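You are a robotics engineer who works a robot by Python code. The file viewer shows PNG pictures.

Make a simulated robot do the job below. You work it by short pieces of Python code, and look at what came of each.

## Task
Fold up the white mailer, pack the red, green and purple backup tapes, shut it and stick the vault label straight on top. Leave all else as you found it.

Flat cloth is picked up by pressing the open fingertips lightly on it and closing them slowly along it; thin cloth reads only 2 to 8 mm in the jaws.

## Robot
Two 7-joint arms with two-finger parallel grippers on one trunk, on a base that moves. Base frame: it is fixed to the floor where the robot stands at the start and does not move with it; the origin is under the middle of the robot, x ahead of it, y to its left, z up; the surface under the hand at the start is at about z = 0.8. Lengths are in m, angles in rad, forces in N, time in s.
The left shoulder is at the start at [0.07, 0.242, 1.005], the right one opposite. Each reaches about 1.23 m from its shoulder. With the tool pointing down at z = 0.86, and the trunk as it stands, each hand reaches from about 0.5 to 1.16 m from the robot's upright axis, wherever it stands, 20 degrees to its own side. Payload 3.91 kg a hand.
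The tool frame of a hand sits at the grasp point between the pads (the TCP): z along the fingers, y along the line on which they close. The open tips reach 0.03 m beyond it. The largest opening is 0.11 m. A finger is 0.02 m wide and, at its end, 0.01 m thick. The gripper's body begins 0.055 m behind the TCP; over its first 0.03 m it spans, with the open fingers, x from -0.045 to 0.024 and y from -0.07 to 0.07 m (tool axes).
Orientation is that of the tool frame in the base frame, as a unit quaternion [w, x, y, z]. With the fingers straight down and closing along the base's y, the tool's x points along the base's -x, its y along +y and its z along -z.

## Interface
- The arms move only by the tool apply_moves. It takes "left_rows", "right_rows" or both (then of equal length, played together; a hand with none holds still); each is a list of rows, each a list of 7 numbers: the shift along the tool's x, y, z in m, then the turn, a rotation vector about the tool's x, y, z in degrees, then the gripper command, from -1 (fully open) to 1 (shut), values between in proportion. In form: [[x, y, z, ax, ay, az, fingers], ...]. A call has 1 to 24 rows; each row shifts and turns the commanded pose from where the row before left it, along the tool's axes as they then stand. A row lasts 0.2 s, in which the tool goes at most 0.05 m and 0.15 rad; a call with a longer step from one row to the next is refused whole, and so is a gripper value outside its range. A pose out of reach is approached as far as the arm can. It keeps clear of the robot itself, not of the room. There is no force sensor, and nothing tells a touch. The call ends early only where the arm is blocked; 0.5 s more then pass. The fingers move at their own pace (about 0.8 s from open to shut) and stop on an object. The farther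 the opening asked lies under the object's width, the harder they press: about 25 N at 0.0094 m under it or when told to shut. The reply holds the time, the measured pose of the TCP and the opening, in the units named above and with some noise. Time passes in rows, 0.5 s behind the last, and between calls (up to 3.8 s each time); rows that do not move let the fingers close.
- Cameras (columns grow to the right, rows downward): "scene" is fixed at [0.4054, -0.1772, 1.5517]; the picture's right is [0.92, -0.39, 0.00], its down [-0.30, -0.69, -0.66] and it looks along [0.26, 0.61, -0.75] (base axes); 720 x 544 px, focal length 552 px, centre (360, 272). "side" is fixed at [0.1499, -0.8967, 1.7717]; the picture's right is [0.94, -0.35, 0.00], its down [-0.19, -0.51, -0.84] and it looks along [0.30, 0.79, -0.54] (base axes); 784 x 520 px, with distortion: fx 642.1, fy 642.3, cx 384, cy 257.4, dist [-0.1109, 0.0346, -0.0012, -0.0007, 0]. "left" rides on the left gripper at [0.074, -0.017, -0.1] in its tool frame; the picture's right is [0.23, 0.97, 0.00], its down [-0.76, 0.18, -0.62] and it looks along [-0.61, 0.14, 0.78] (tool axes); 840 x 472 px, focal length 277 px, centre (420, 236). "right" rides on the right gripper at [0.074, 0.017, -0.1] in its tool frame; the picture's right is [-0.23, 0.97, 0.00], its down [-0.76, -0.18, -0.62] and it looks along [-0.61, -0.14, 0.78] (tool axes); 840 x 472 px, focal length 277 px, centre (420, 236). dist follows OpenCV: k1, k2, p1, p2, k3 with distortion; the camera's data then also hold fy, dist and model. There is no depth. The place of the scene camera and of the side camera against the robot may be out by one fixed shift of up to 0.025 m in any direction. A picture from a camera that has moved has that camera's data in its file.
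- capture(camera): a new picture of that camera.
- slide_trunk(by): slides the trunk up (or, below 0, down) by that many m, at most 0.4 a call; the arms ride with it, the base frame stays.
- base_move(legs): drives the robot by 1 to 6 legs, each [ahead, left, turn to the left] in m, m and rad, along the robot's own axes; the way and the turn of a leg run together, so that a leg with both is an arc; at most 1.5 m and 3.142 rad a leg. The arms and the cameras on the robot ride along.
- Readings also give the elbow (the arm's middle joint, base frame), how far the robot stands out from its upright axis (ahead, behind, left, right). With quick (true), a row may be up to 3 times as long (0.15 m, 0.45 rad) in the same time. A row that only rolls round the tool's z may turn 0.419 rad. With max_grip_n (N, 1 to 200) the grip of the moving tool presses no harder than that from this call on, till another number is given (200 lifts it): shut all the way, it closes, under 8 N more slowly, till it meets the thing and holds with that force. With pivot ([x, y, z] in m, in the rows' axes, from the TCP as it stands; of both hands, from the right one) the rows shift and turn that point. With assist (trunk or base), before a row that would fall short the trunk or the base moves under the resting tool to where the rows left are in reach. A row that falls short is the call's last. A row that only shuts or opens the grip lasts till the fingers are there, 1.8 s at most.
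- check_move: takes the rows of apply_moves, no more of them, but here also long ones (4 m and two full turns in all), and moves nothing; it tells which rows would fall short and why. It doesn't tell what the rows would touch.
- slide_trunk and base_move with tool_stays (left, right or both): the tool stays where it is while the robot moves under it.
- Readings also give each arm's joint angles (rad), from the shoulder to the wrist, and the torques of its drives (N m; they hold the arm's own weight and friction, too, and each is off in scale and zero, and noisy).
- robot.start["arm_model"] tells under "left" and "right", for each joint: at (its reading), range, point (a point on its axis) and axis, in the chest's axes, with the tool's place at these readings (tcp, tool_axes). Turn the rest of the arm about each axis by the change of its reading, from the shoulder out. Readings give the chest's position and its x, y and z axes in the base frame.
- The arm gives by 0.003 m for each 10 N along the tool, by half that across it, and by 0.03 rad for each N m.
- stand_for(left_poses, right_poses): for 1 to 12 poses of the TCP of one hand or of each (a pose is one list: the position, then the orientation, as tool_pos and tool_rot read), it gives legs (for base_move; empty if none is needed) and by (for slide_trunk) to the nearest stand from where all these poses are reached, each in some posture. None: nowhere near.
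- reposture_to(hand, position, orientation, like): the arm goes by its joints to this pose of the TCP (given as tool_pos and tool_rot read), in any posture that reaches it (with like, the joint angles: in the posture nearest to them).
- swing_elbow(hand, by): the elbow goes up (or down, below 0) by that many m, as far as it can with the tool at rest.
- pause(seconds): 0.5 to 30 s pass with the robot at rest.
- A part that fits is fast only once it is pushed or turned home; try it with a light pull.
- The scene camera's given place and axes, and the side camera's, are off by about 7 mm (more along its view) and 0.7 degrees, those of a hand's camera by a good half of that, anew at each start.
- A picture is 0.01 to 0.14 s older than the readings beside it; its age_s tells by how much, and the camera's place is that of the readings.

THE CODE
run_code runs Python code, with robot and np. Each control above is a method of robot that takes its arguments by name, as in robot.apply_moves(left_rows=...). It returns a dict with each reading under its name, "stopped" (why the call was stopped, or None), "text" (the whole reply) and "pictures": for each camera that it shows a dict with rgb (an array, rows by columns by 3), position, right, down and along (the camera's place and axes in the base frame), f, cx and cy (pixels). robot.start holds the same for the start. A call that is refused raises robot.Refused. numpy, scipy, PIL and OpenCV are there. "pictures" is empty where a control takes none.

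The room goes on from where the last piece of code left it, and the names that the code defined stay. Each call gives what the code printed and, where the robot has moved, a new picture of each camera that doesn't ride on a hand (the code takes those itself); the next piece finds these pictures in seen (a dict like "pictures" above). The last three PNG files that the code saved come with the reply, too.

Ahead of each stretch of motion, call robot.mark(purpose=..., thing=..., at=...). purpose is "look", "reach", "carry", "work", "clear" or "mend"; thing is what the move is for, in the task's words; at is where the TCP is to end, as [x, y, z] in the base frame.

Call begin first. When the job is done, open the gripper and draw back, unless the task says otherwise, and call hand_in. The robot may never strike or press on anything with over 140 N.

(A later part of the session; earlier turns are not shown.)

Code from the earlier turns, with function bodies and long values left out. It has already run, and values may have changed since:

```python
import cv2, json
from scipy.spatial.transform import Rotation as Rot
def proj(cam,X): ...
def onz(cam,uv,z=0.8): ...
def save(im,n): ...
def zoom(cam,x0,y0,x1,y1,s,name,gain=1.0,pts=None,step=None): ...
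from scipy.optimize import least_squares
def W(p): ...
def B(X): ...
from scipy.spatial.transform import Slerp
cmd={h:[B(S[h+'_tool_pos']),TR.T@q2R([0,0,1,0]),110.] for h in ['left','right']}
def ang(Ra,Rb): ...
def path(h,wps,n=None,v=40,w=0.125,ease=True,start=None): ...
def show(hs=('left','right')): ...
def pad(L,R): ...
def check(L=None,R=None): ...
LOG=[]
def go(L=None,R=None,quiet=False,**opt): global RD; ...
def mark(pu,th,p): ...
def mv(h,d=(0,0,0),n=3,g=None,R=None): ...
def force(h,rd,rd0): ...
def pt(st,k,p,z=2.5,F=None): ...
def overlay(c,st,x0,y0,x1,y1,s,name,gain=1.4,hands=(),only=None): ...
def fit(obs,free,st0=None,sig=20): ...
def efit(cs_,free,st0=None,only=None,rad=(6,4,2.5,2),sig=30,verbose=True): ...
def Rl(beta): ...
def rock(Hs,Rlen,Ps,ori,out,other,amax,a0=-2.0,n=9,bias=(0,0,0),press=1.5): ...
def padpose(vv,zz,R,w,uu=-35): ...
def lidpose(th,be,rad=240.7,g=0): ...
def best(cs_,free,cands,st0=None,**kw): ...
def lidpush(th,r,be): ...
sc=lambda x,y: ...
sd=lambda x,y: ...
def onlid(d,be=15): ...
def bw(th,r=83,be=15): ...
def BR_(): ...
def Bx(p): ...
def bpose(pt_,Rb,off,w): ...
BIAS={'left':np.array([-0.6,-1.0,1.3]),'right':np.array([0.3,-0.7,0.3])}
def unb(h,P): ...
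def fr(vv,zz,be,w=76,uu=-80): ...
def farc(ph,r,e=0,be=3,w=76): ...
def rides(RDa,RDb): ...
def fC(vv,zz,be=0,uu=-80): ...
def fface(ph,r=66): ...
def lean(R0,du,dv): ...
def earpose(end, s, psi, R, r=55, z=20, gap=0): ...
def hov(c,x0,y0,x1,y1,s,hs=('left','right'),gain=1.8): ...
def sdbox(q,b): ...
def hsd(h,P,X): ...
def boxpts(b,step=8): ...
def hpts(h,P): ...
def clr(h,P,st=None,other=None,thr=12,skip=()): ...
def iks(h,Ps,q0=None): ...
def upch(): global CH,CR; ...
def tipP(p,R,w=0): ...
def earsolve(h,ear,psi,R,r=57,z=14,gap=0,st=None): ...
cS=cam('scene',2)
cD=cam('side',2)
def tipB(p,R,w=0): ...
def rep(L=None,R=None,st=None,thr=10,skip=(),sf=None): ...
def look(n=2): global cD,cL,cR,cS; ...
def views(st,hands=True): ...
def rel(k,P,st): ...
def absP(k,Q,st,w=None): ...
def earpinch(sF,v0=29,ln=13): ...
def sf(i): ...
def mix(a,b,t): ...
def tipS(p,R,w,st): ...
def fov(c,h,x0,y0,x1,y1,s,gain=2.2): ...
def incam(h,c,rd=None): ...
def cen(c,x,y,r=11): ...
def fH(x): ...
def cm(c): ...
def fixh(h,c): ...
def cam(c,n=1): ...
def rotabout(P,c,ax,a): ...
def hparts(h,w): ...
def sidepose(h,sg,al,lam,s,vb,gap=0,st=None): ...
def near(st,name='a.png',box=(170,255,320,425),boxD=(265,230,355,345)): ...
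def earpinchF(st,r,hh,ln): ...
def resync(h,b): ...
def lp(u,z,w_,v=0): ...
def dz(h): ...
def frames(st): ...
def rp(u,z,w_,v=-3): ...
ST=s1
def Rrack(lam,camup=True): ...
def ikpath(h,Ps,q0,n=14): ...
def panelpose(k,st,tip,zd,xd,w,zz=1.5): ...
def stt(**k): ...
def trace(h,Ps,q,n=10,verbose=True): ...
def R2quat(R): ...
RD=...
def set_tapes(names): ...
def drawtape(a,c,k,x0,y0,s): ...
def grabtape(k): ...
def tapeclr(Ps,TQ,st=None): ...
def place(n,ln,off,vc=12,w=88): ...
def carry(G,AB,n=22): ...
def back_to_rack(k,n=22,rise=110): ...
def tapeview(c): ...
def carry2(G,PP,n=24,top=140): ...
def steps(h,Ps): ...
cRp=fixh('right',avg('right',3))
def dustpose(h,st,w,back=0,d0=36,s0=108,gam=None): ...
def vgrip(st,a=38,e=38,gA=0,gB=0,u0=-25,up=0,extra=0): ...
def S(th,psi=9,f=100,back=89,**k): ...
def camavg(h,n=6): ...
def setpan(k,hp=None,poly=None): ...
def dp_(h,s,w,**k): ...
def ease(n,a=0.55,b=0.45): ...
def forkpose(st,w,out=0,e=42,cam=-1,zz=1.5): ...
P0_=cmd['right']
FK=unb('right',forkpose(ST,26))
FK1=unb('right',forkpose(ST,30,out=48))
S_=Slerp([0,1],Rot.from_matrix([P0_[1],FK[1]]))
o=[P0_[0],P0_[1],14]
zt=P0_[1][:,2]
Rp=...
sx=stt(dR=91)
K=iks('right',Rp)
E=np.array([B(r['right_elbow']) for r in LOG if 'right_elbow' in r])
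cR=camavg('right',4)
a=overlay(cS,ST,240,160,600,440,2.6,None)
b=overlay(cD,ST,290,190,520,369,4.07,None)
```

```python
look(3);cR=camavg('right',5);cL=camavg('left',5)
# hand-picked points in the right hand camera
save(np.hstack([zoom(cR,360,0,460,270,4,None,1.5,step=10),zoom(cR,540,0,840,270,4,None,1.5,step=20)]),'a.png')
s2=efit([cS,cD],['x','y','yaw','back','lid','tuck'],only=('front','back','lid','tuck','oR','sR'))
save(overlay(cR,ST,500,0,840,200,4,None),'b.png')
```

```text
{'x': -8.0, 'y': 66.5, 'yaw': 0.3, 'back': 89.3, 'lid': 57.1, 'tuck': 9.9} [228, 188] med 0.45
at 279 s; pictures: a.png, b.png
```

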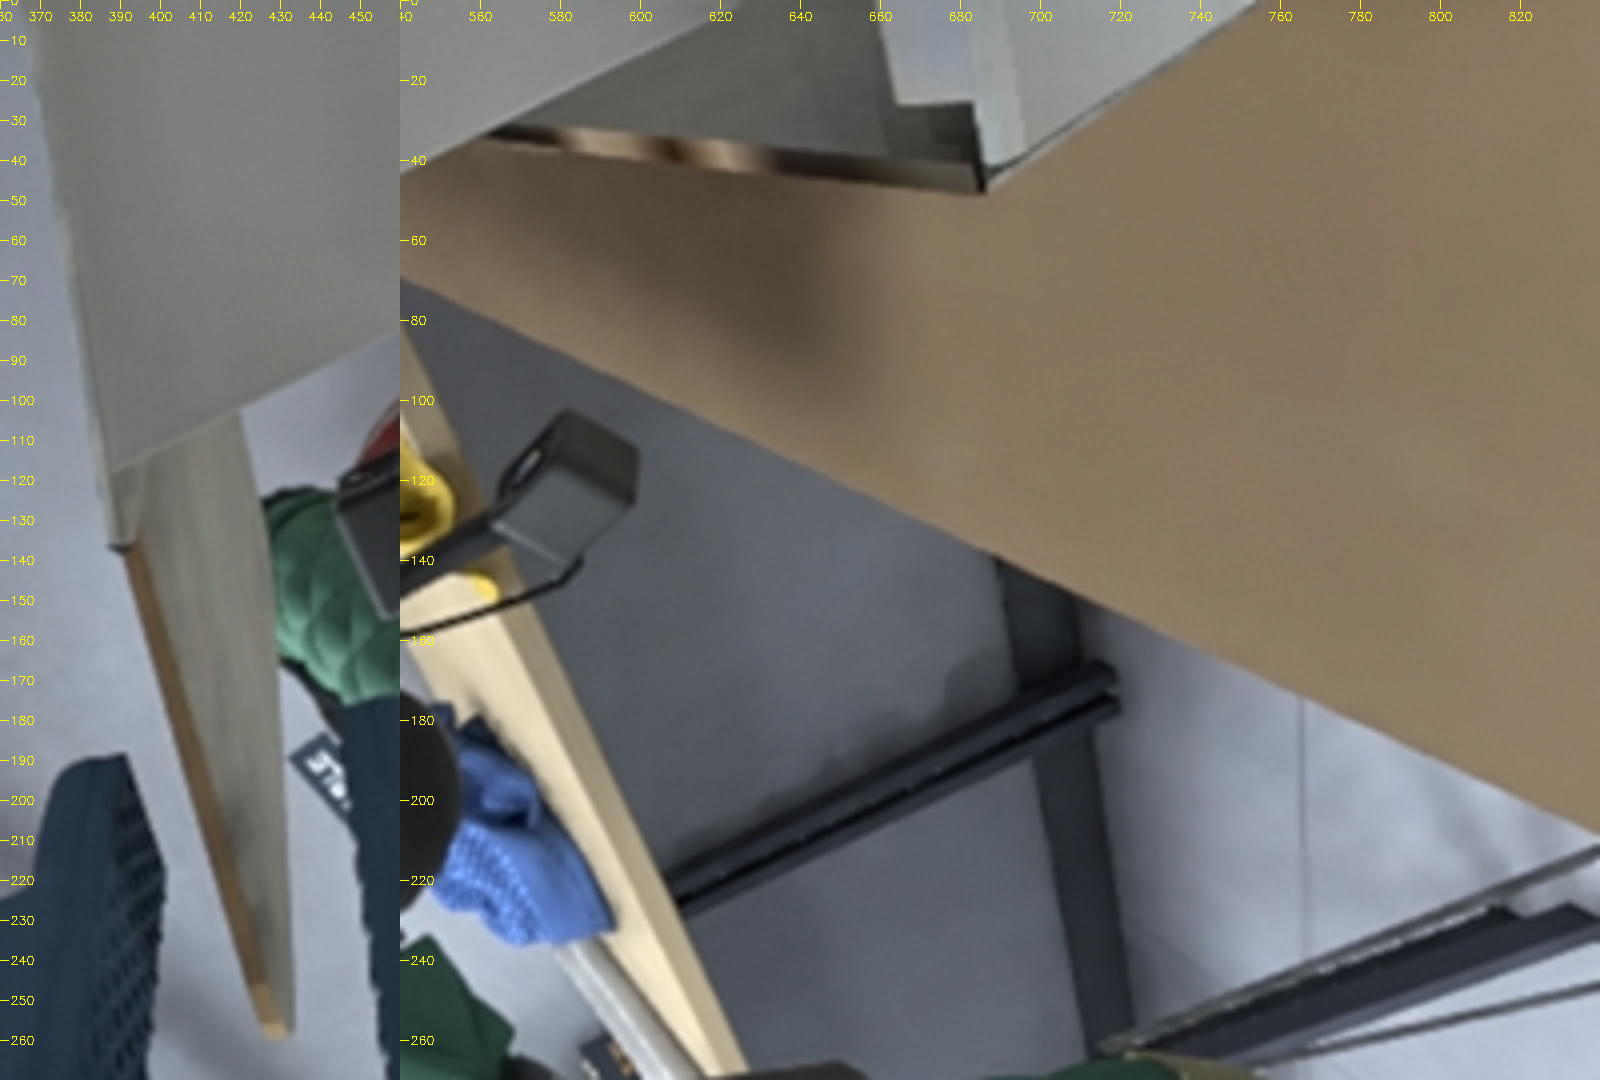

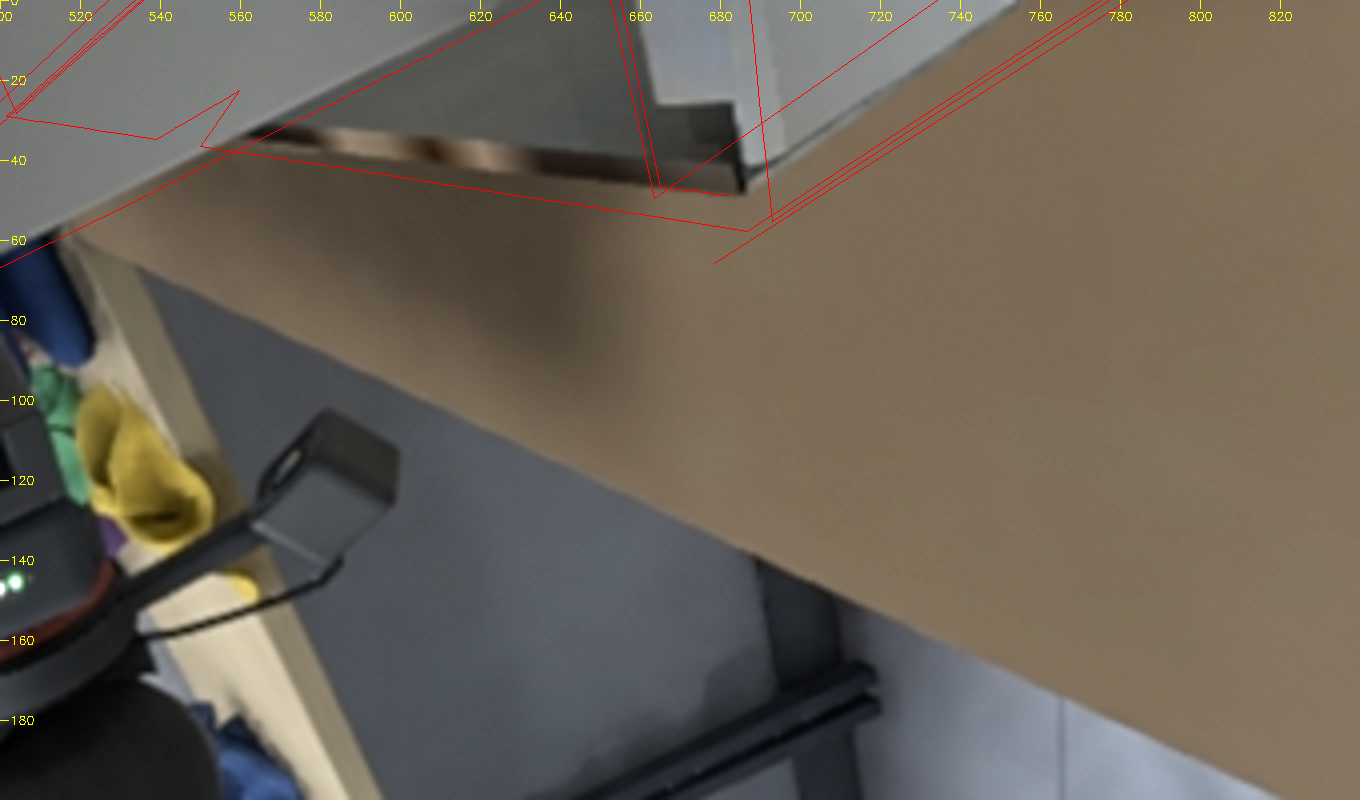

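```python
obs_=[(cR,'front',(118.5,-166),1.5,(685,44.5)),(cR,'lid',(109,317.5),1.5,(390,137)),(cR,'dR',(109.5,310),0,(387.5,118)),(cR,'tuck',(102,386),1.5,(424.5,246.5)),(cR,'tuck',(96,393),1.5,(428,256))]
def f_(x):
    s=stt(y=x[0],lid=x[1],tuck=x[2],x=x[3],back=x[4])
    return np.r_[np.concatenate([proj(c,W(pt(s,k,p,z=z_)))-uv for c,k,p,z_,uv in obs_]),(x[3]+6.7)/1.0,(x[4]-89)/0.5,(x[0]-66)/2]
r_=least_squares(f_,[66,57,8,-6.7,89]);print(r_.x.round(2),r_.fun.round(1))
s1=stt(y=r_.x[0],lid=r_.x[1],tuck=r_.x[2],x=r_.x[3],back=r_.x[4])
save(np.vstack([overlay(cR,s1,200,0,840,300,2.2,None),overlay(cL,s1,60,0,700,300,2.2,None)]),'b.png')
Pn=forkpose(s1,0);print((Pn[0]-cR['tool'][0])@Pn[1],np.degrees(Rot.from_matrix(Pn[1]@cR['tool'][1].T).as_rotvec()))
```

```text
[66.03 56.41  6.68 -7.61 90.08] [-2.3  1.3  0.2 -2.3 -1.2 -2.8  1.3  8.1  0.   0.4 -0.9  2.2  0. ]
[ 1.8104 -3.0951  0.3572] [-1.3521  0.218   0.4584]
at 279 s; pictures: b.png
```

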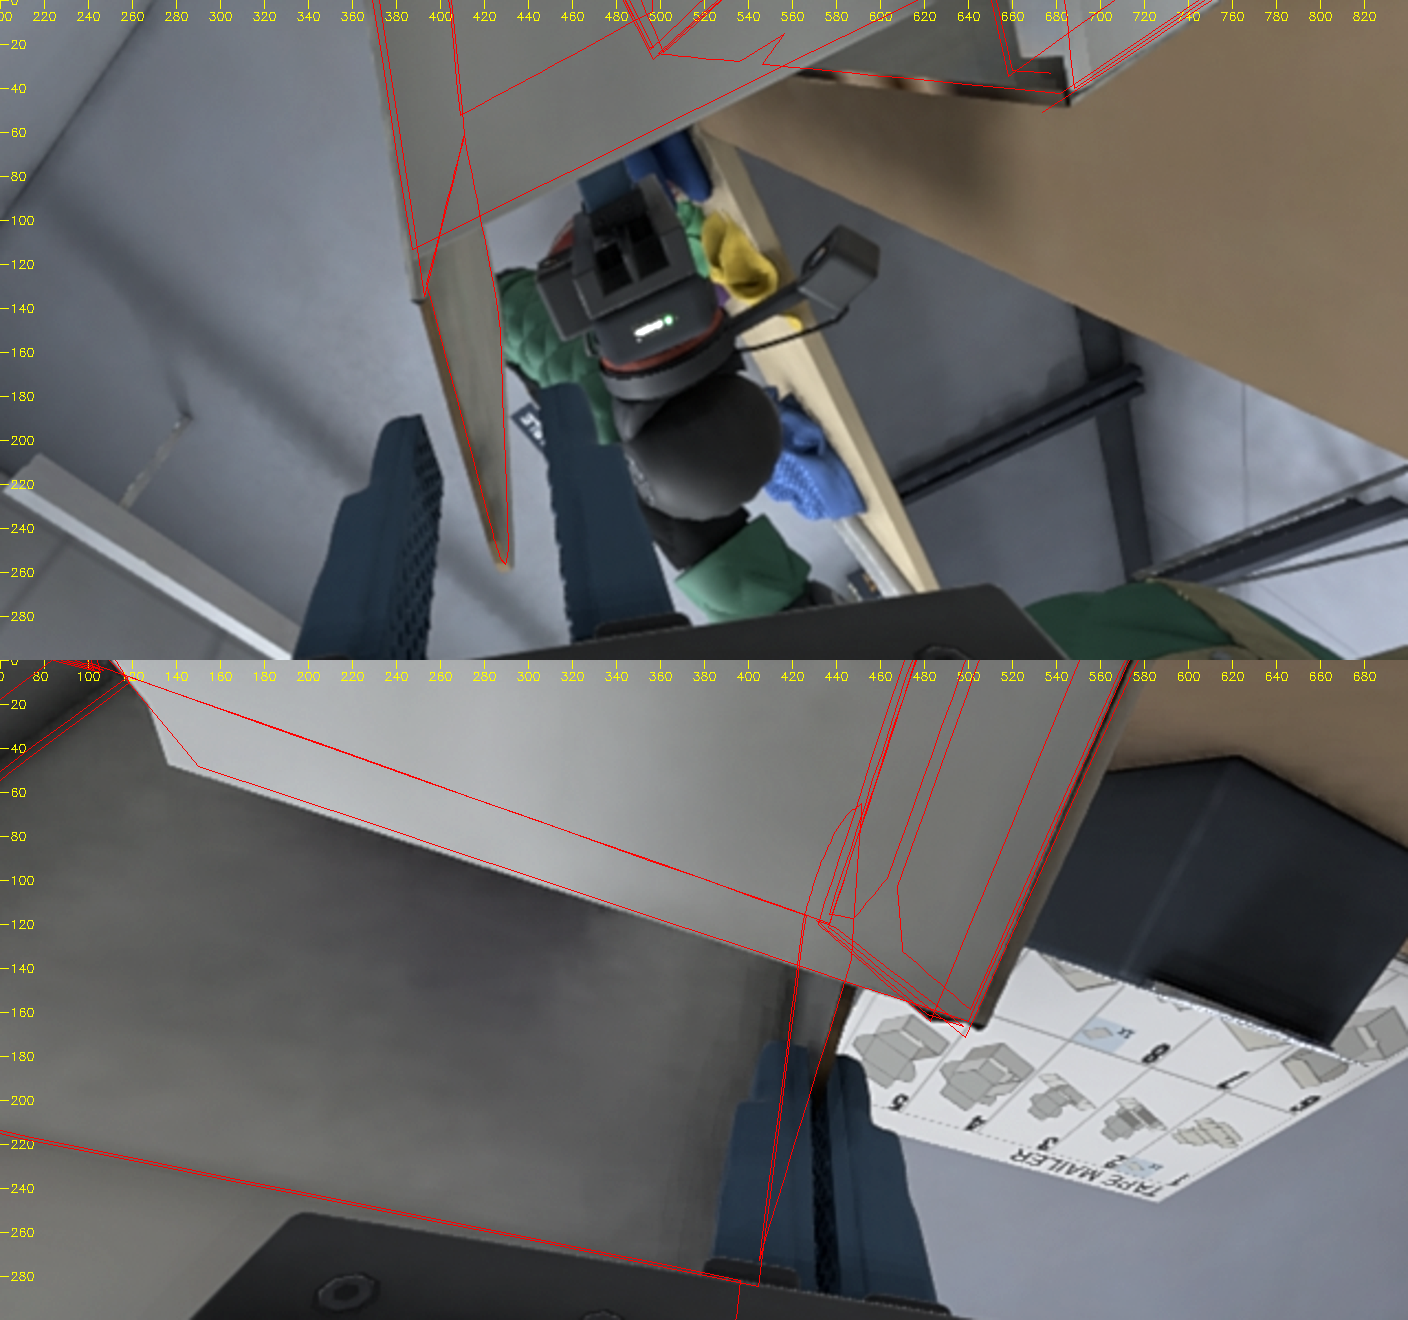

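```python
ST.update(x=-7.3,y=65.5,yaw=0.9,back=90,lid=56.5,tuck=7.0)
BIAS['right']=np.array([-1.2,-0.6,0.8]);BIAS['left']=np.array([0.8,0,0])
def S(th,psi=9,f=89,back=90,**k): return stt(back=back,lid=180-back-th,tuck=psi,dR=f,dL=f,**k)
FK=unb('right',forkpose(ST,14,e=43.5))
R1_=[FK,[FK[0],FK[1],0]]
tt=ease(11);ssR=[S(33.5+5.5*min(1,t/0.7),7+78*t) for t in tt]
sV=ssR[-1]
P0_=cmd['left'];VG=unb('left',vgrip(sV,u0=-35,up=2.5));VH=unb('left',vgrip(sV,u0=-50,up=52))
S_=Slerp([0,1],Rot.from_matrix([P0_[1],VG[1]]));print(np.degrees(ang(P0_[1],VG[1])))
o=[P0_[0],P0_[1],14];zt=P0_[1][:,2]
Lp=[o]+path('left',[(P0_[0]-36*zt,P0_[1],14),(P0_[0]-56*zt+[-55,0,4],S_(0.08).as_matrix(),20),(np.array([-185,-30,205.]),S_(0.45).as_matrix(),40),(np.array([-125,5,262.]),S_(0.8).as_matrix(),55),(VH[0],S_(0.97).as_matrix(),62),VG],n=23,start=o,w=0.135,v=30)
n0=8
Rp=[R1_[-1]]*n0+[unb('right',forkpose(s,0,e=43.5)) for s in ssR]
Lp,Rp=pad(Lp,Rp);sf_=lambda i:(S(33.5,7) if i<n0 else ssR[min(i-n0,len(ssR)-1)])
print(*steps('left',Lp),sep='\n')
rep(Lp,Rp,sf=sf_,thr=15)
K=iks('left',Lp)
for k_ in K[::4]+[K[-1]]: print(k_[0].round(2),k_[3].round(0))
```

```text
116.90414177511104
[ 0. 17. 21. 26. 29.  9. 10. 11. 12. 12. 12. 11. 12. 14. 16. 17. 16. 15. 19. 27. 25. 18. 27. 14.]
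[0.    0.    0.008 0.07  0.07  0.103 0.112 0.112 0.112 0.112 0.112 0.112 0.112 0.112 0.112 0.112 0.112 0.112 0.112 0.112 0.112 0.061 0.03  0.013]
0 L [-113.   30.  121.] w14 ['dL/tip+ -0.5'] | R [ 78. -18. 193.] w0 ['tuck/tip- -2.0']
1 L [-111.   14.  124.] w14 ['dL/tip+ -1.1'] | R [ 78. -18. 193.] w0 ['tuck/tip- -2.0']
2 L [-111.   -7.  128.] w14 [] | R [ 78. -18. 193.] w0 ['tuck/tip- -2.0']
3 L [-133.  -19.  130.] w17 [] | R [ 78. -18. 193.] w0 ['tuck/tip- -2.0']
4 L [-160.  -25.  133.] w19 [] | R [ 78. -18. 193.] w0 ['tuck/tip- -2.0']
5 L [-166.  -25.  137.] w22 [] | R [ 78. -18. 193.] w0 ['tuck/tip- -2.0']
6 L [-170.  -24.  143.] w25 [] | R [ 78. -18. 193.] w0 ['tuck/tip- -2.0']
7 L [-173.  -22.  150.] w28 [] | R [ 78. -18. 193.] w0 ['tuck/tip- -2.0']
8 L [-175.  -19.  159.] w31 [] | R [ 78. -19. 191.] w0 ['tuck/tip- -2.0']
9 L [-176.  -15.  168.] w34 [] | R [ 78. -19. 188.] w0 ['tuck/tip- -2.1']
10 L [-177.  -12.  177.] w37 [] | R [ 78. -19. 184.] w0 ['tuck/tip- -2.2']
11 L [-177.   -9.  185.] w40 [] | R [ 78. -19. 181.] w0 ['tuck/tip- -2.3']
12 L [-174.   -6.  194.] w43 [] | R [ 78. -17. 177.] w0 ['tuck/tip- -2.4']
13 L [-168.   -3.  205.] w45 [] | R [ 78. -15. 173.] w0 ['tuck/tip- -2.4']
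14 L [-159.    1.  215.] w47 [] | R [ 78. -12. 170.] w0 ['tuck/tip- -2.4']
15 L [-148.    5.  224.] w50 [] | R [ 78. -10. 165.] w0 ['tuck/tip- -2.5']
16 L [-136.    9.  231.] w52 [] | R [ 78.  -7. 160.] w0 ['tuck/tip- -2.5', 'dR/fin+ 12.5']
17 L [-124.   13.  234.] w54 [] | R [ 78.  -3. 156.] w0 ['tuck/tip- -2.5', 'dR/fin+ 7.9']
18 L [-107.   17.  232.] w57 [] | R [ 78.  -1. 154.] w0 ['tuck/tip- -2.5', 'dR/fin+ 5.8']
19 L [-83.  22. 226.] w59 [] | R [ 78.  -1. 154.] w0 ['tuck/tip- -2.5', 'dR/fin+ 5.8']
20 L [-61.  25. 217.] w61 [] | R [ 78.  -1. 154.] w0 ['tuck/tip- -2.5', 'dR/fin+ 5.8']
21 L [-51.  27. 203.] w61 [] | R [ 78.  -1. 154.] w0 ['tuck/tip- -2.5', 'dR/fin+ 5.8']
22 L [-44.  28. 177.] w59 ['lid/tip+ 12.9', 'tuck/tip- 11.5'] | R [ 78.  -1. 154.] w0 ['tuck/tip- -2.5', 'dR/fin+ 5.8']
23 L [-43.  28. 164.] w58 ['lid/tip+ 2.1', 'tuck/tip- 2.2'] | R [ 78.  -1. 154.] w0 ['tuck/tip- -2.5', 'dR/fin+ 5.8']
[ 1.78  0.72 -1.89  2.31  0.2  -1.58  1.91] [-586. -222.  283.]
[ 1.78  0.9  -1.83  2.46  0.27 -1.48  1.72] [-657. -286.  271.]
[ 1.89  1.02 -1.77  2.4   0.71 -1.15  1.18] [-698. -345.  297.]
[ 1.99  1.   -1.71  2.23  1.27 -1.11  0.53] [-691. -347.  330.]
[ 2.01  0.83 -1.65  2.01  1.67 -1.32  0.04] [-631. -290.  369.]
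[ 2.01  0.58 -1.69  1.78  1.86 -1.53 -0.29] [-522. -216.  399.]
[ 1.98  0.53 -1.75  1.77  1.86 -1.51 -0.35] [-496. -196.  389.]
at 279 s; pictures: none, as the robot has not moved
```

```python
mark('reach','white mailer',FK[0]);go(None,R1_,quiet=True);show(('right',))
Lq=Lp[:21]+[[VG[0]+[-4,0,38],VG[1],61]];Rq=Rp[:22]
r=check(Lq,Rq)
mark('work','white mailer',Rq[-1][0]);go(Lq,Rq)
ST.update(sV)
look(2);cR=camavg('right',4);cL=camavg('left',4)
a=overlay(cS,ST,240,120,600,440,2.6,None);b=overlay(cD,ST,290,160,520,365,4.07,None)
save(np.hstack([a[:830],b[:830]]),'a.png')
save(np.vstack([overlay(cL,ST,160,0,680,300,2.4,None,hands=('left',)),overlay(cR,ST,160,0,680,300,2.4,None)]),'b.png')
for h,c in (('left',cL),('right',cR)): print(h,(c['tool'][0]-cmd[h][0]).round(2),np.round(RD[h+'_joint torques'],1))
```

```text
right at [106.9 -17.2 192.6] err [-1.36  0.62 -0.25] rot err [ 0.3  -0.36 -0.36] w 2.0 q [ 1.39  1.04 -1.35  2.   -0.2   0.65  0.62] elbow [ 674. -348.  155.]
every row is in reach
t 285.4
left at [-45.3  28.1 229.8] err [ 1.21  1.92 -1.89] rot err [0.09 0.2  0.07] w 60.8 q [ 2.18  0.49 -1.93  1.76  2.02 -1.41 -0.41] elbow [-482. -237.  474.]
right at [107.6  -0.5 152.9] err [-0.39  0.14 -0.78] rot err [-0.28  0.09  0.04] w 2.0 q [ 1.1   0.97 -1.05  1.95 -0.44  0.72 -0.5 ] elbow [ 653. -346.   65.]
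left [ 2.09  0.98 -1.3 ] [41.  -1.2 19.6 -7.5  0.   0.6 -0.2]
right [ 0.84  0.26 -1.2 ] [36.5 15.7 15.2  5.3  0.9 -0.9 -0.5]
at 285 s; pictures: scene, side, a.png, b.png
```

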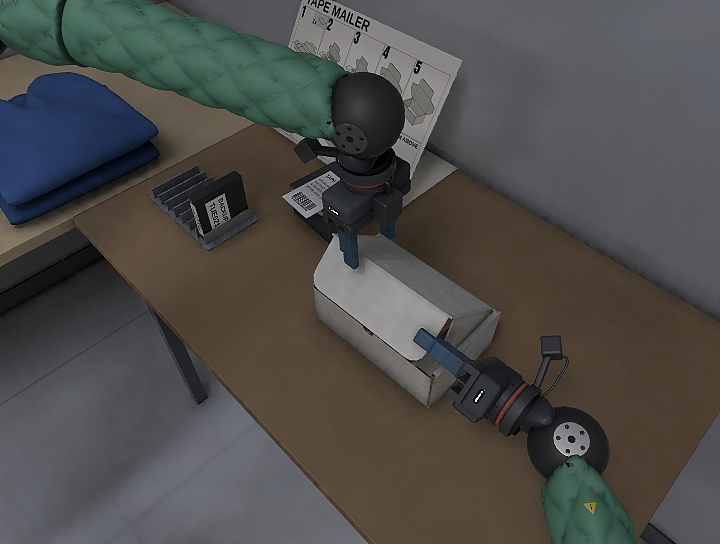

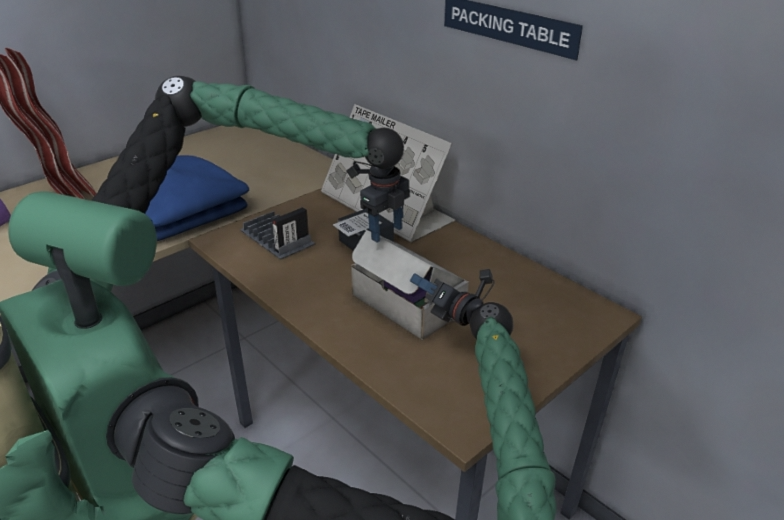

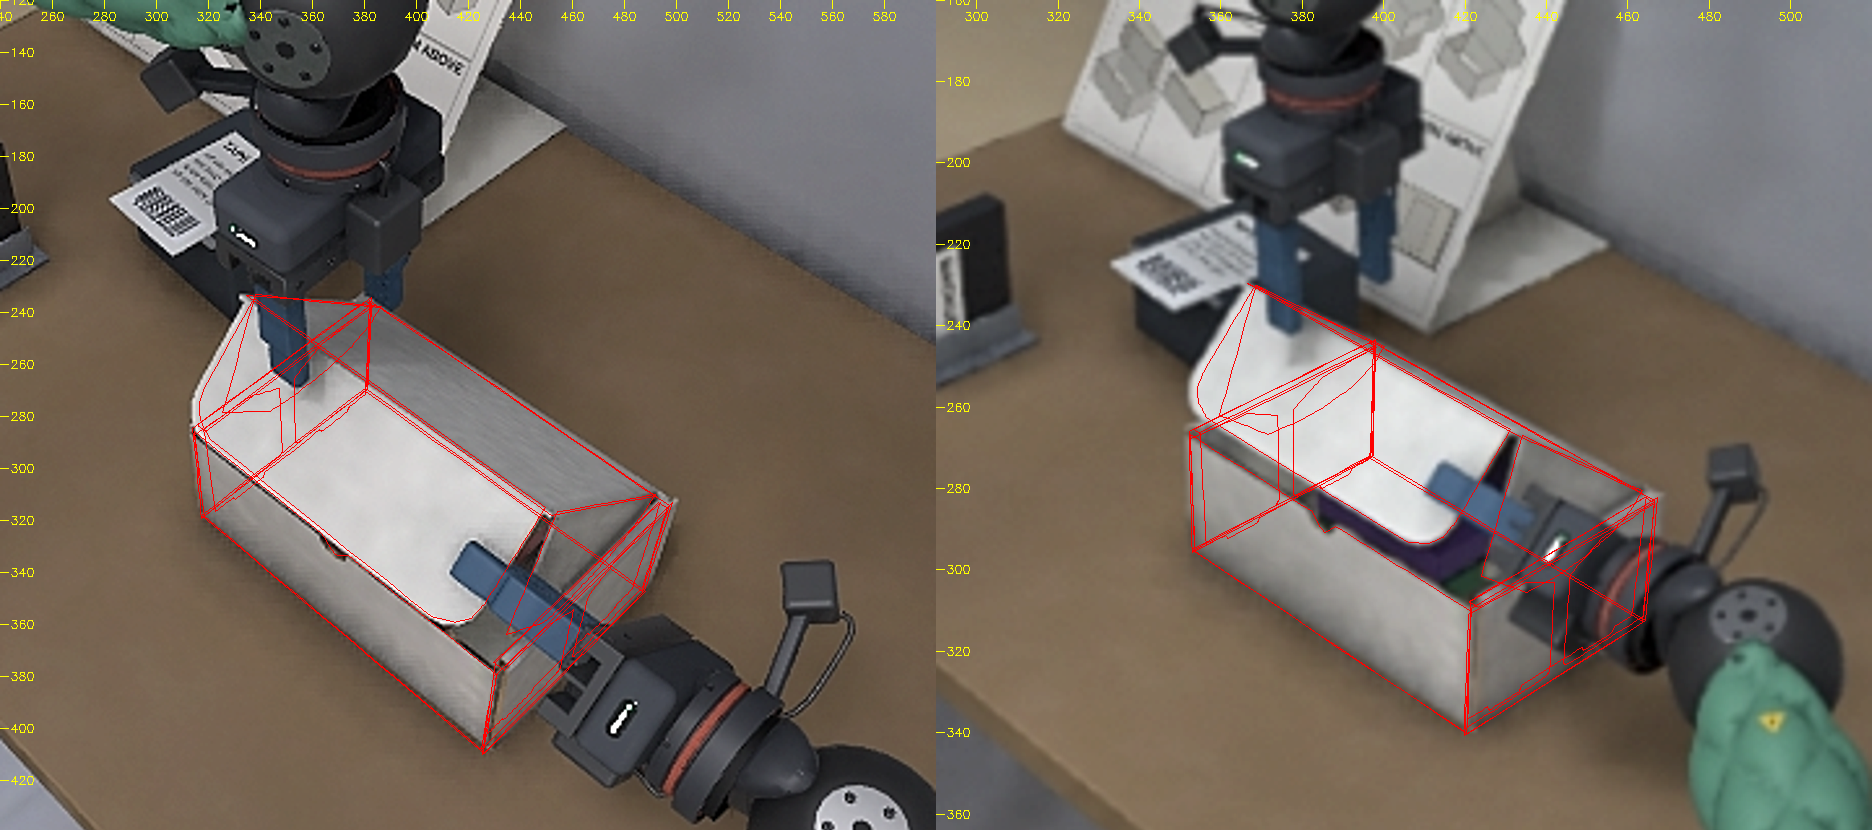

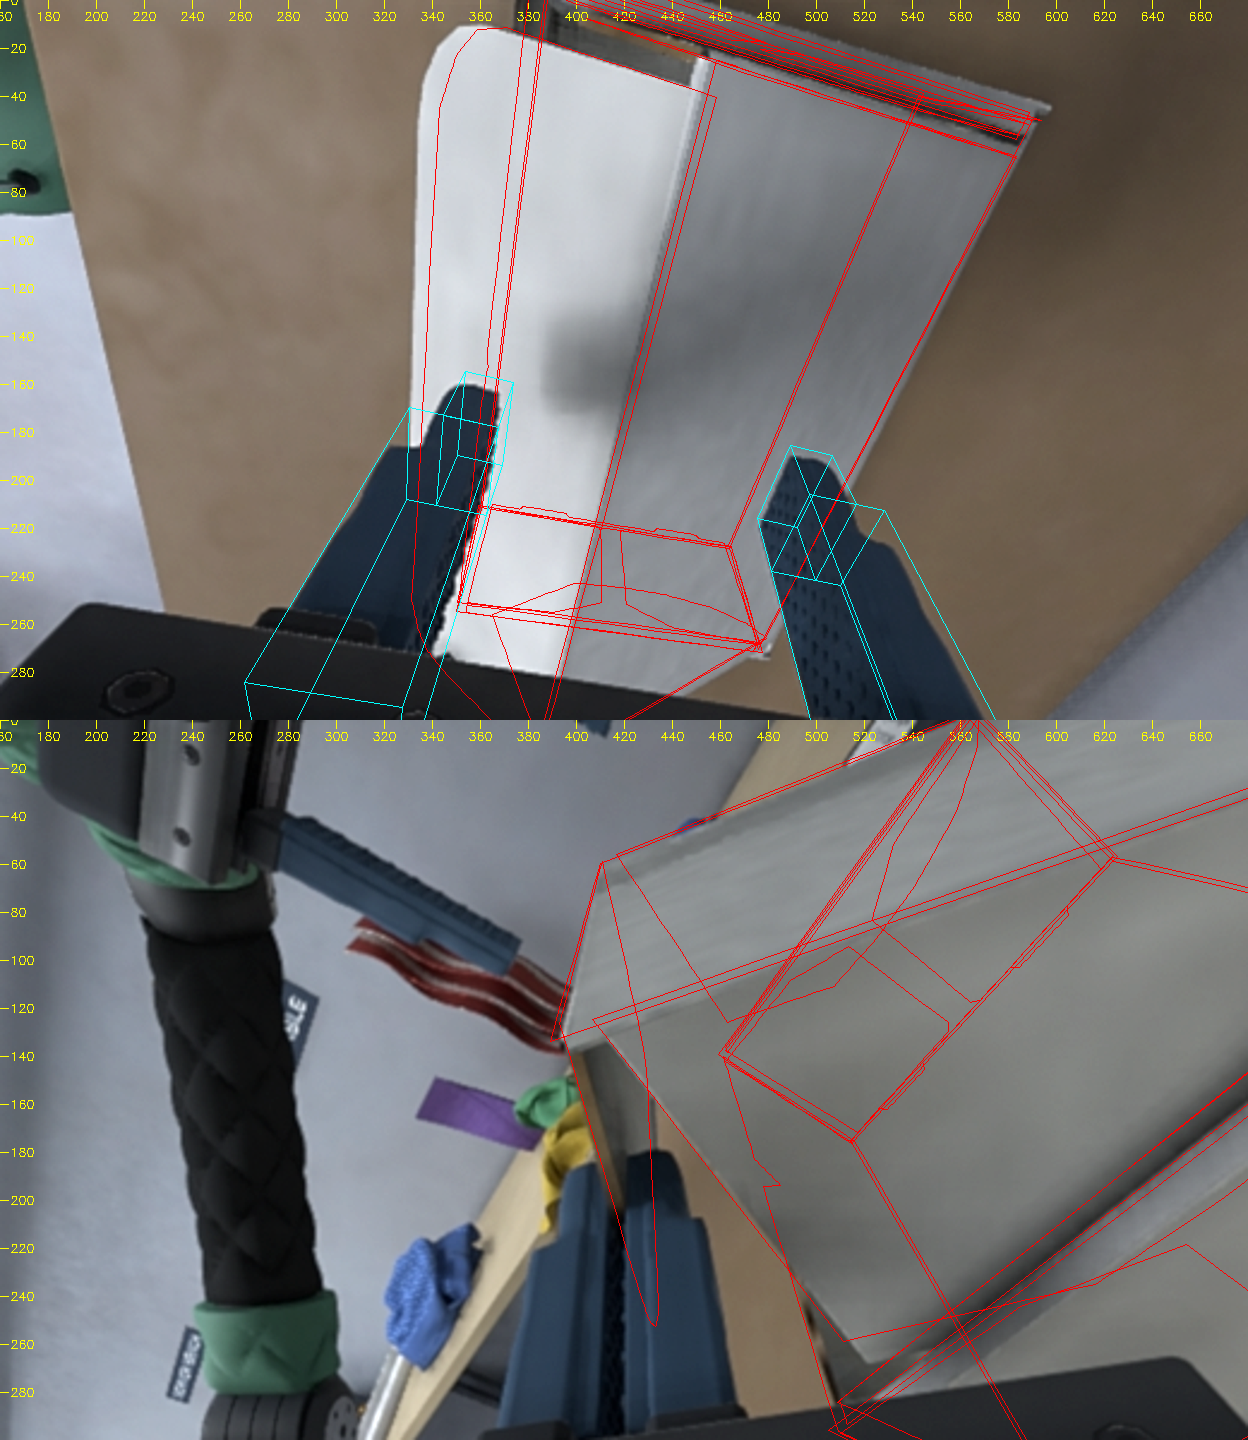

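```python
BIAS['left']=np.array([2,2.3,-1.2])
def vg(s,**k):
    P_=unb('left',vgrip(s,u0=-35,**k));P_[2]-=1.5;return P_
VG=vg(ST,up=1.5)
Lp=path('left',[VG],n=3);Rp=[cmd['right']]*3
RO=[cmd['right'][0]+2.5*(frames(ST)['tuck'][0]@[0,0,-1.]),cmd['right'][1],13]
Lp+=[VG];Rp+=[RO]
Rp+=path('right',[(RO[0]+[52,0,0],RO[1],13)],n=3,start=RO);Lp+=[VG]*3
print(clr('right',RO,skip=('tuck',),thr=15))
mark('work','white mailer',VG[0]);go(Lp,Rp)
look(2)
save(np.vstack([overlay(cL,ST,160,0,680,300,2.2,None),overlay(cR,ST,160,0,780,300,1.846,None)[:,:1144]]),'b.png')
```

```text
['dR/fin+ 2.8']
t 287.9
left at [-41.7  22.7 192.8] err [ 2.   -1.21 -1.09] rot err [-0.45 -0.03  0.06] w 57.5 q [ 2.15  0.49 -1.95  1.78  2.   -1.37 -0.39] elbow [-484. -229.  458.]
right at [159.6  -2.8 155.3] err [-0.42 -0.42 -0.11] rot err [ 0.13 -0.25  0.03] w 12.7 q [ 1.07  1.03 -1.    1.93 -0.4   0.8  -0.52] elbow [ 672. -374.   71.]
at 288 s; pictures: scene, side, b.png
```

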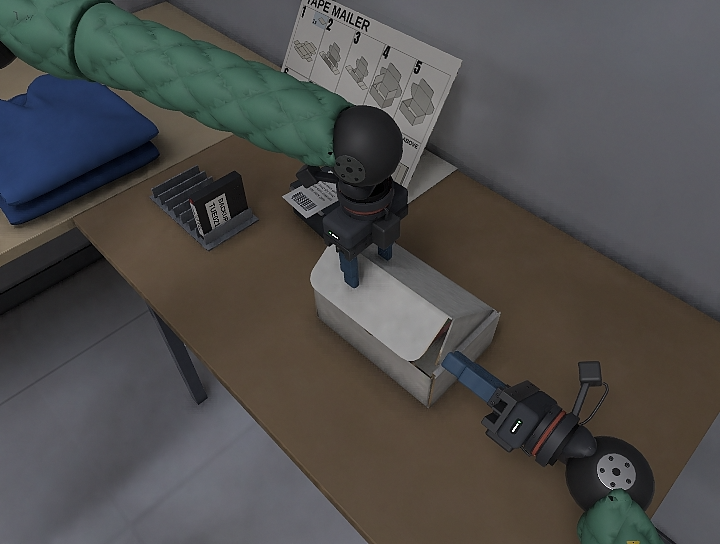

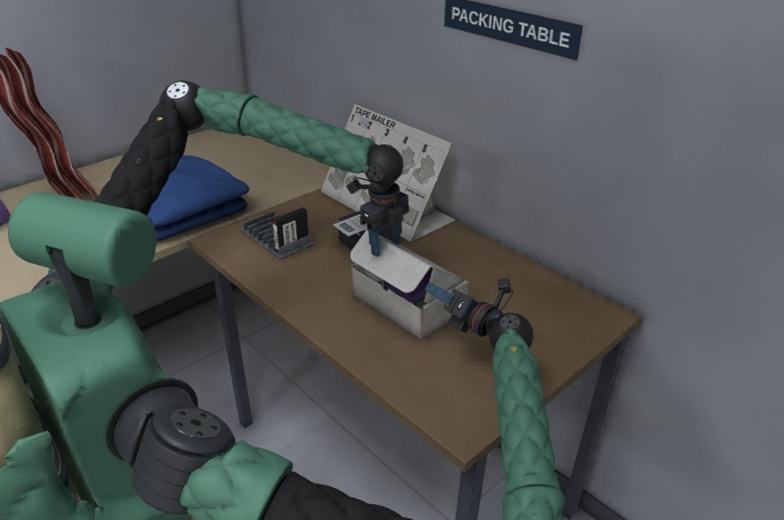

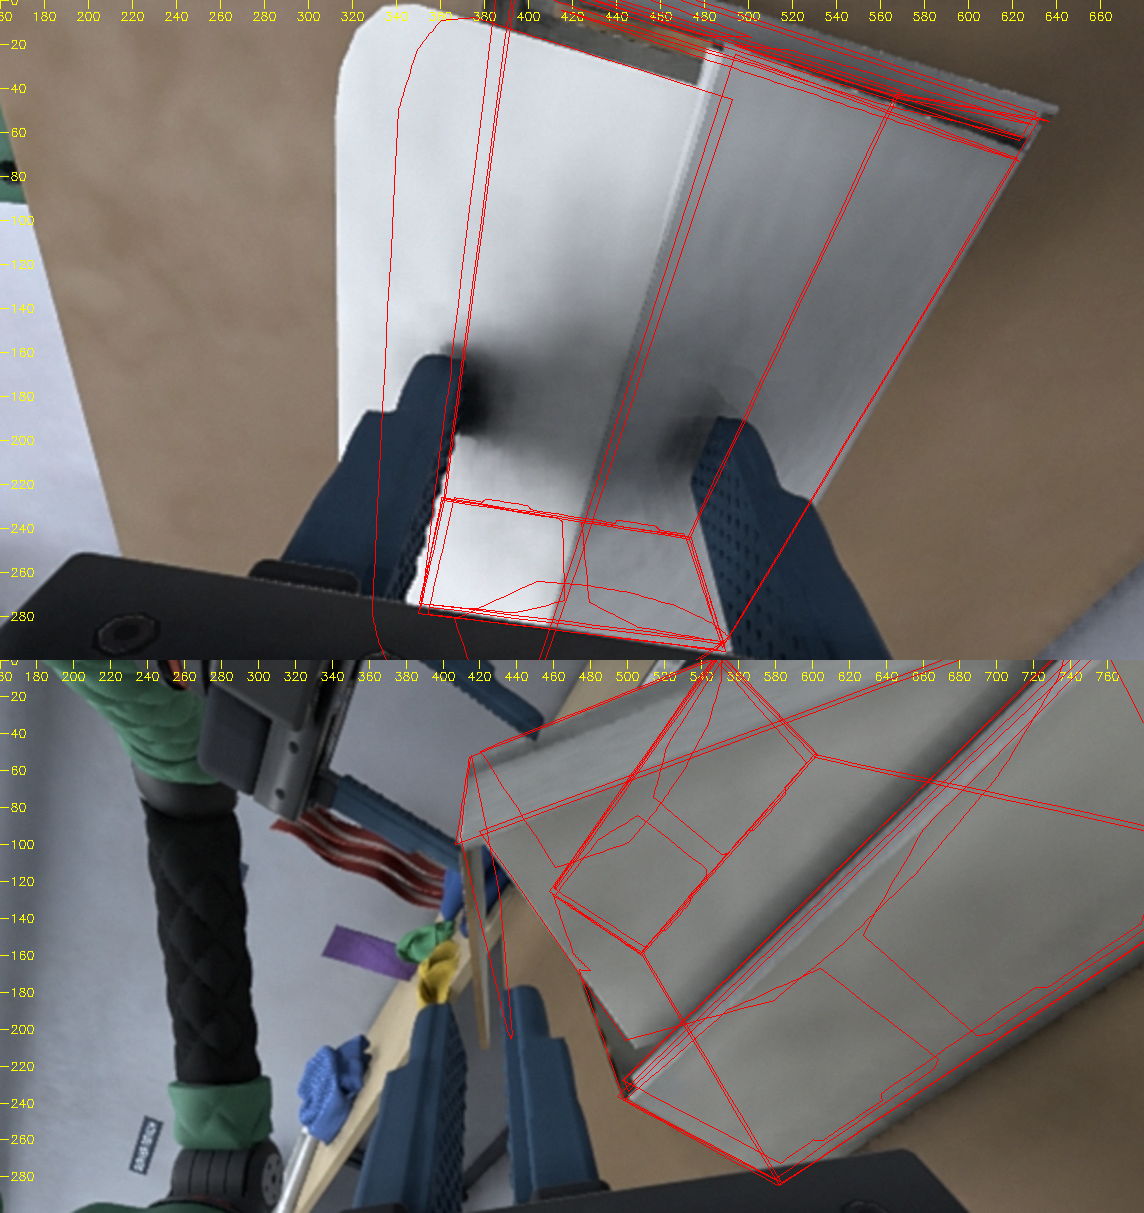

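```python
ks=[(38.5,90),(38,98),(37,106),(36,112),(35,114)]
Lp=[vg(S(*k_),up=-1.5) for k_ in ks]
print(*steps('left',Lp),[round(P_[2]) for P_ in Lp])
mark('work','white mailer',Lp[-1][0]);go(Lp)
ST.update(S(35,114))
look(2);cR=camavg('right',3)
s2=efit([cS,cD],['x','y','yaw','lid','tuck'],only=('front','back','lid','tuck','oR','sR'))
a=overlay(cS,ST,280,200,540,420,3.5,None);b=overlay(cD,ST,330,210,490,345,5.7,None)
save(np.hstack([a[:768],b[:768]]),'a.png')
save(np.vstack([overlay(cL,ST,160,0,680,300,2.2,None),np.hstack([overlay(cR,ST,380,30,560,280,3.178,None,only=('tuck','front','lid','dR')),zoom(cR,380,30,560,280,3.178,None,1.5)])[:,:1144]]),'b.png')
```

```text
[5. 3. 4. 3. 3.] [0.052 0.079 0.087 0.07  0.035] [54, 51, 47, 43, 42]
t 289.7
left at [-41.9  19.6 175.3] err [ 1.67  0.55 -1.  ] rot err [-0.36  0.2   0.16] w 42.4 q [ 2.22  0.51 -2.03  1.95  1.67 -1.19 -0.18] elbow [-490. -245.  482.]
right at [159.4  -2.8 155.3] err [-0.6  -0.35 -0.11] rot err [ 0.13 -0.25  0.03] w 12.7 q [ 1.07  1.03 -1.    1.93 -0.4   0.8  -0.52] elbow [ 674. -372.   70.]
{'x': -5.0, 'y': 71.0, 'yaw': 0.2, 'lid': 56.9, 'tuck': 80.4} [118, 146] med 0.67
at 290 s; pictures: scene, side, a.png, b.png
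```

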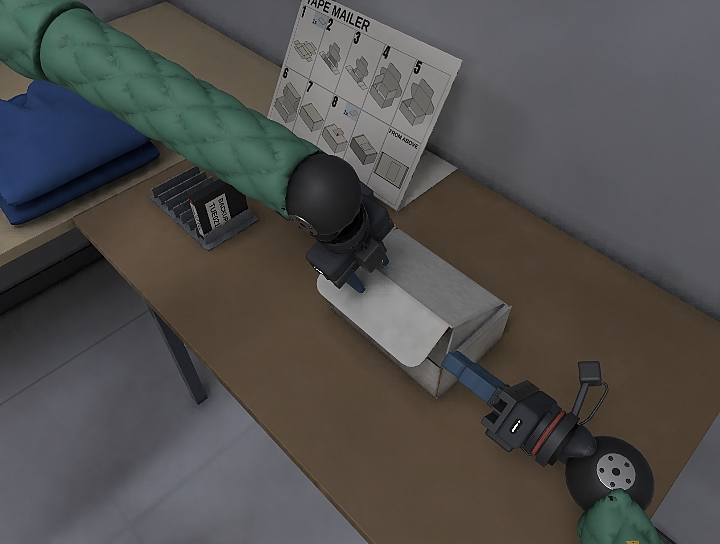

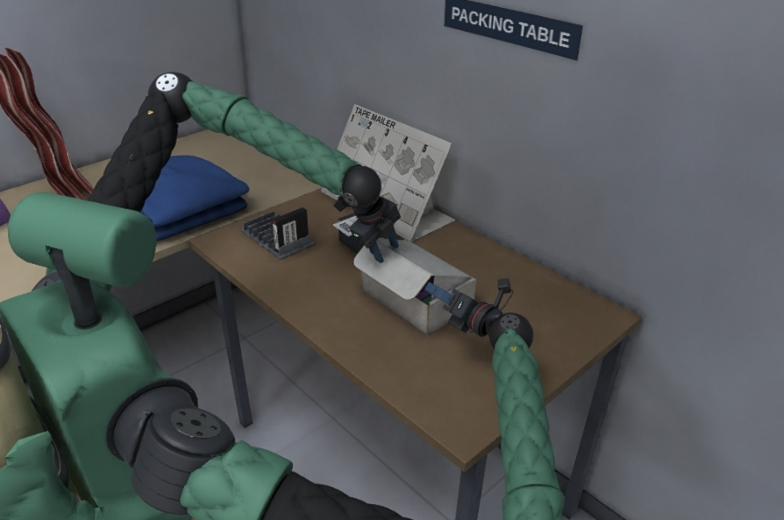

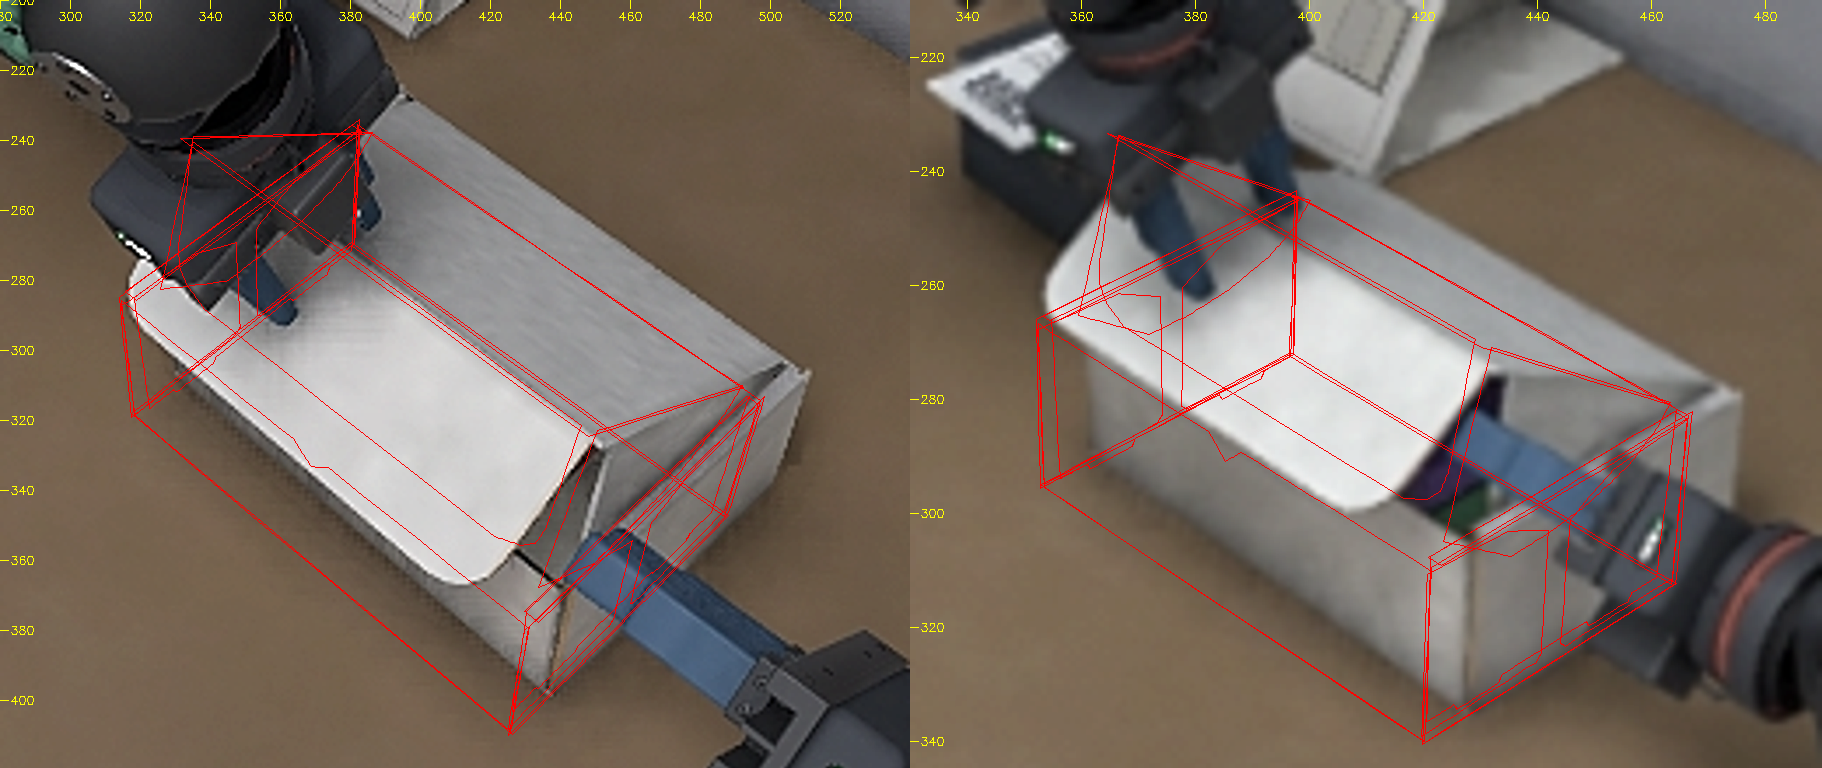

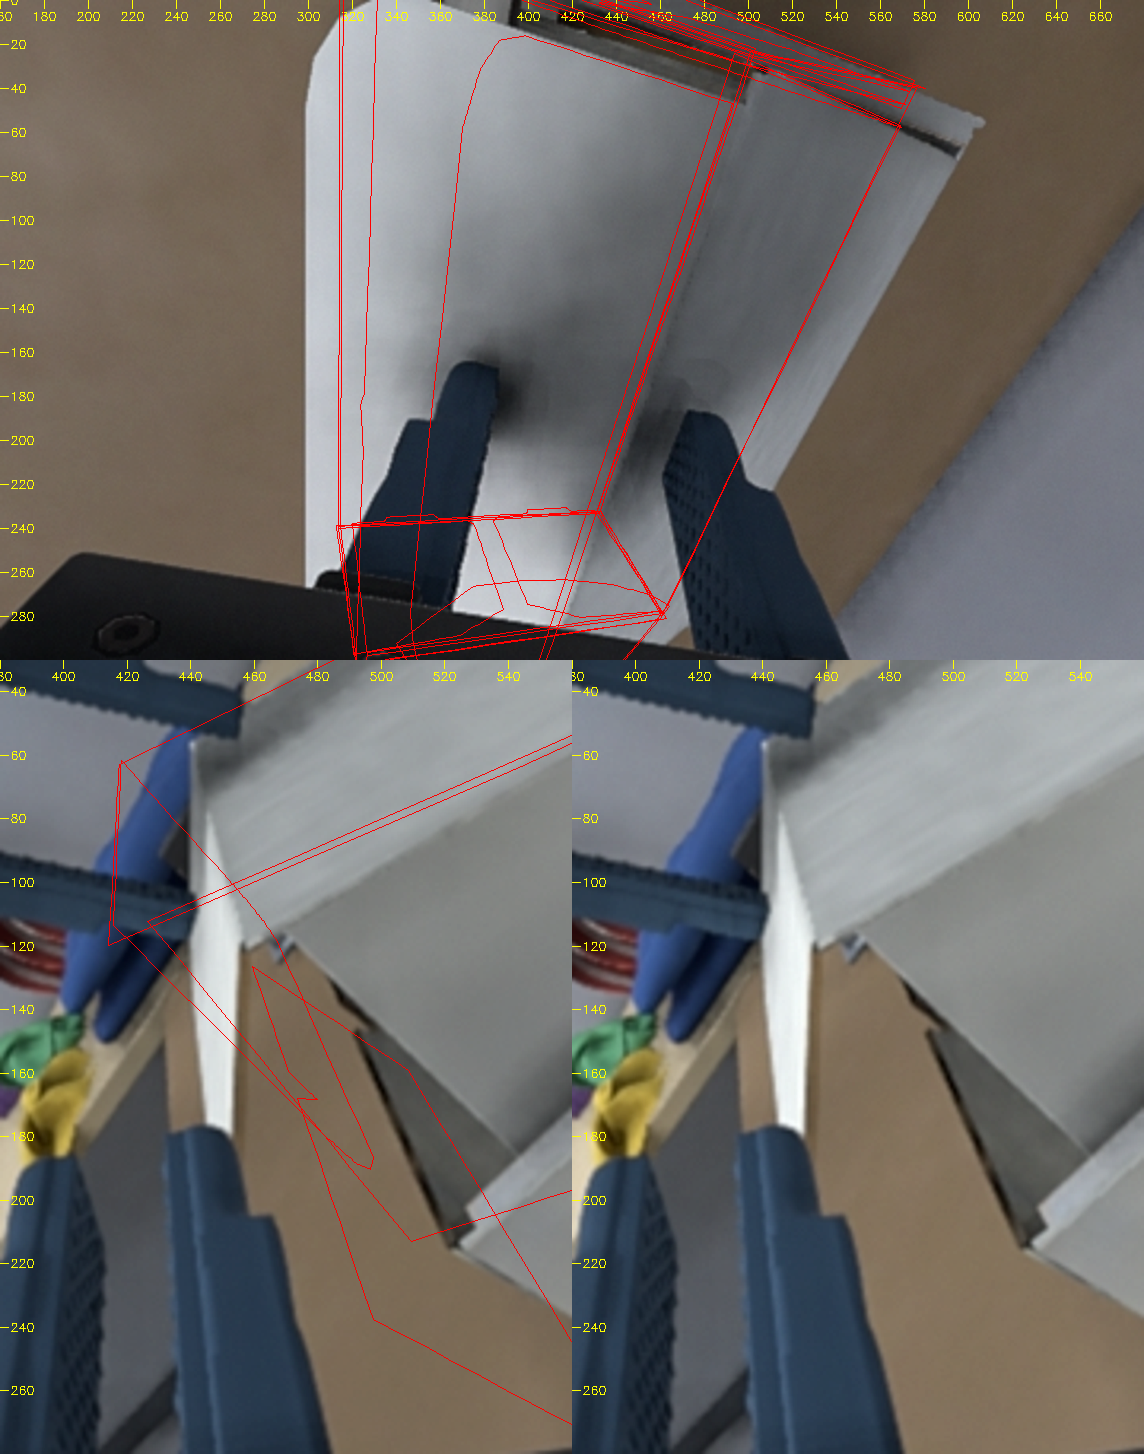

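```python
look(3);cR=camavg('right',4);cL=camavg('left',4)
s2=efit([cS,cD],['x','y','yaw','lid','tuck'],st0=S(28,68,y=93),only=('front','back','lid','tuck','oR','sR'))
s3=efit([cS,cD,cL,cR],['x','y','yaw','lid','tuck'],st0=s2,only=('front','back','lid','tuck','oR','sR'),rad=(5,3,2))
a=overlay(cS,s3,280,200,540,420,3.5,None);b=overlay(cD,s3,330,210,490,345,5.7,None)
save(np.hstack([a[:768],b[:768]]),'a.png')
save(np.vstack([overlay(cL,s3,160,0,680,300,2.2,None),overlay(cR,s3,260,0,780,300,2.2,None)]),'b.png')
```

```text
{'x': -5.7, 'y': 94.7, 'yaw': -1.2, 'lid': 64.2, 'tuck': 57.3} [229, 247] med 0.48
{'x': -6.3, 'y': 94.2, 'yaw': -1.3, 'lid': 64.1, 'tuck': 58.6} [224, 244, 85, 73] med 0.51
at 290 s; pictures: a.png, b.png
```

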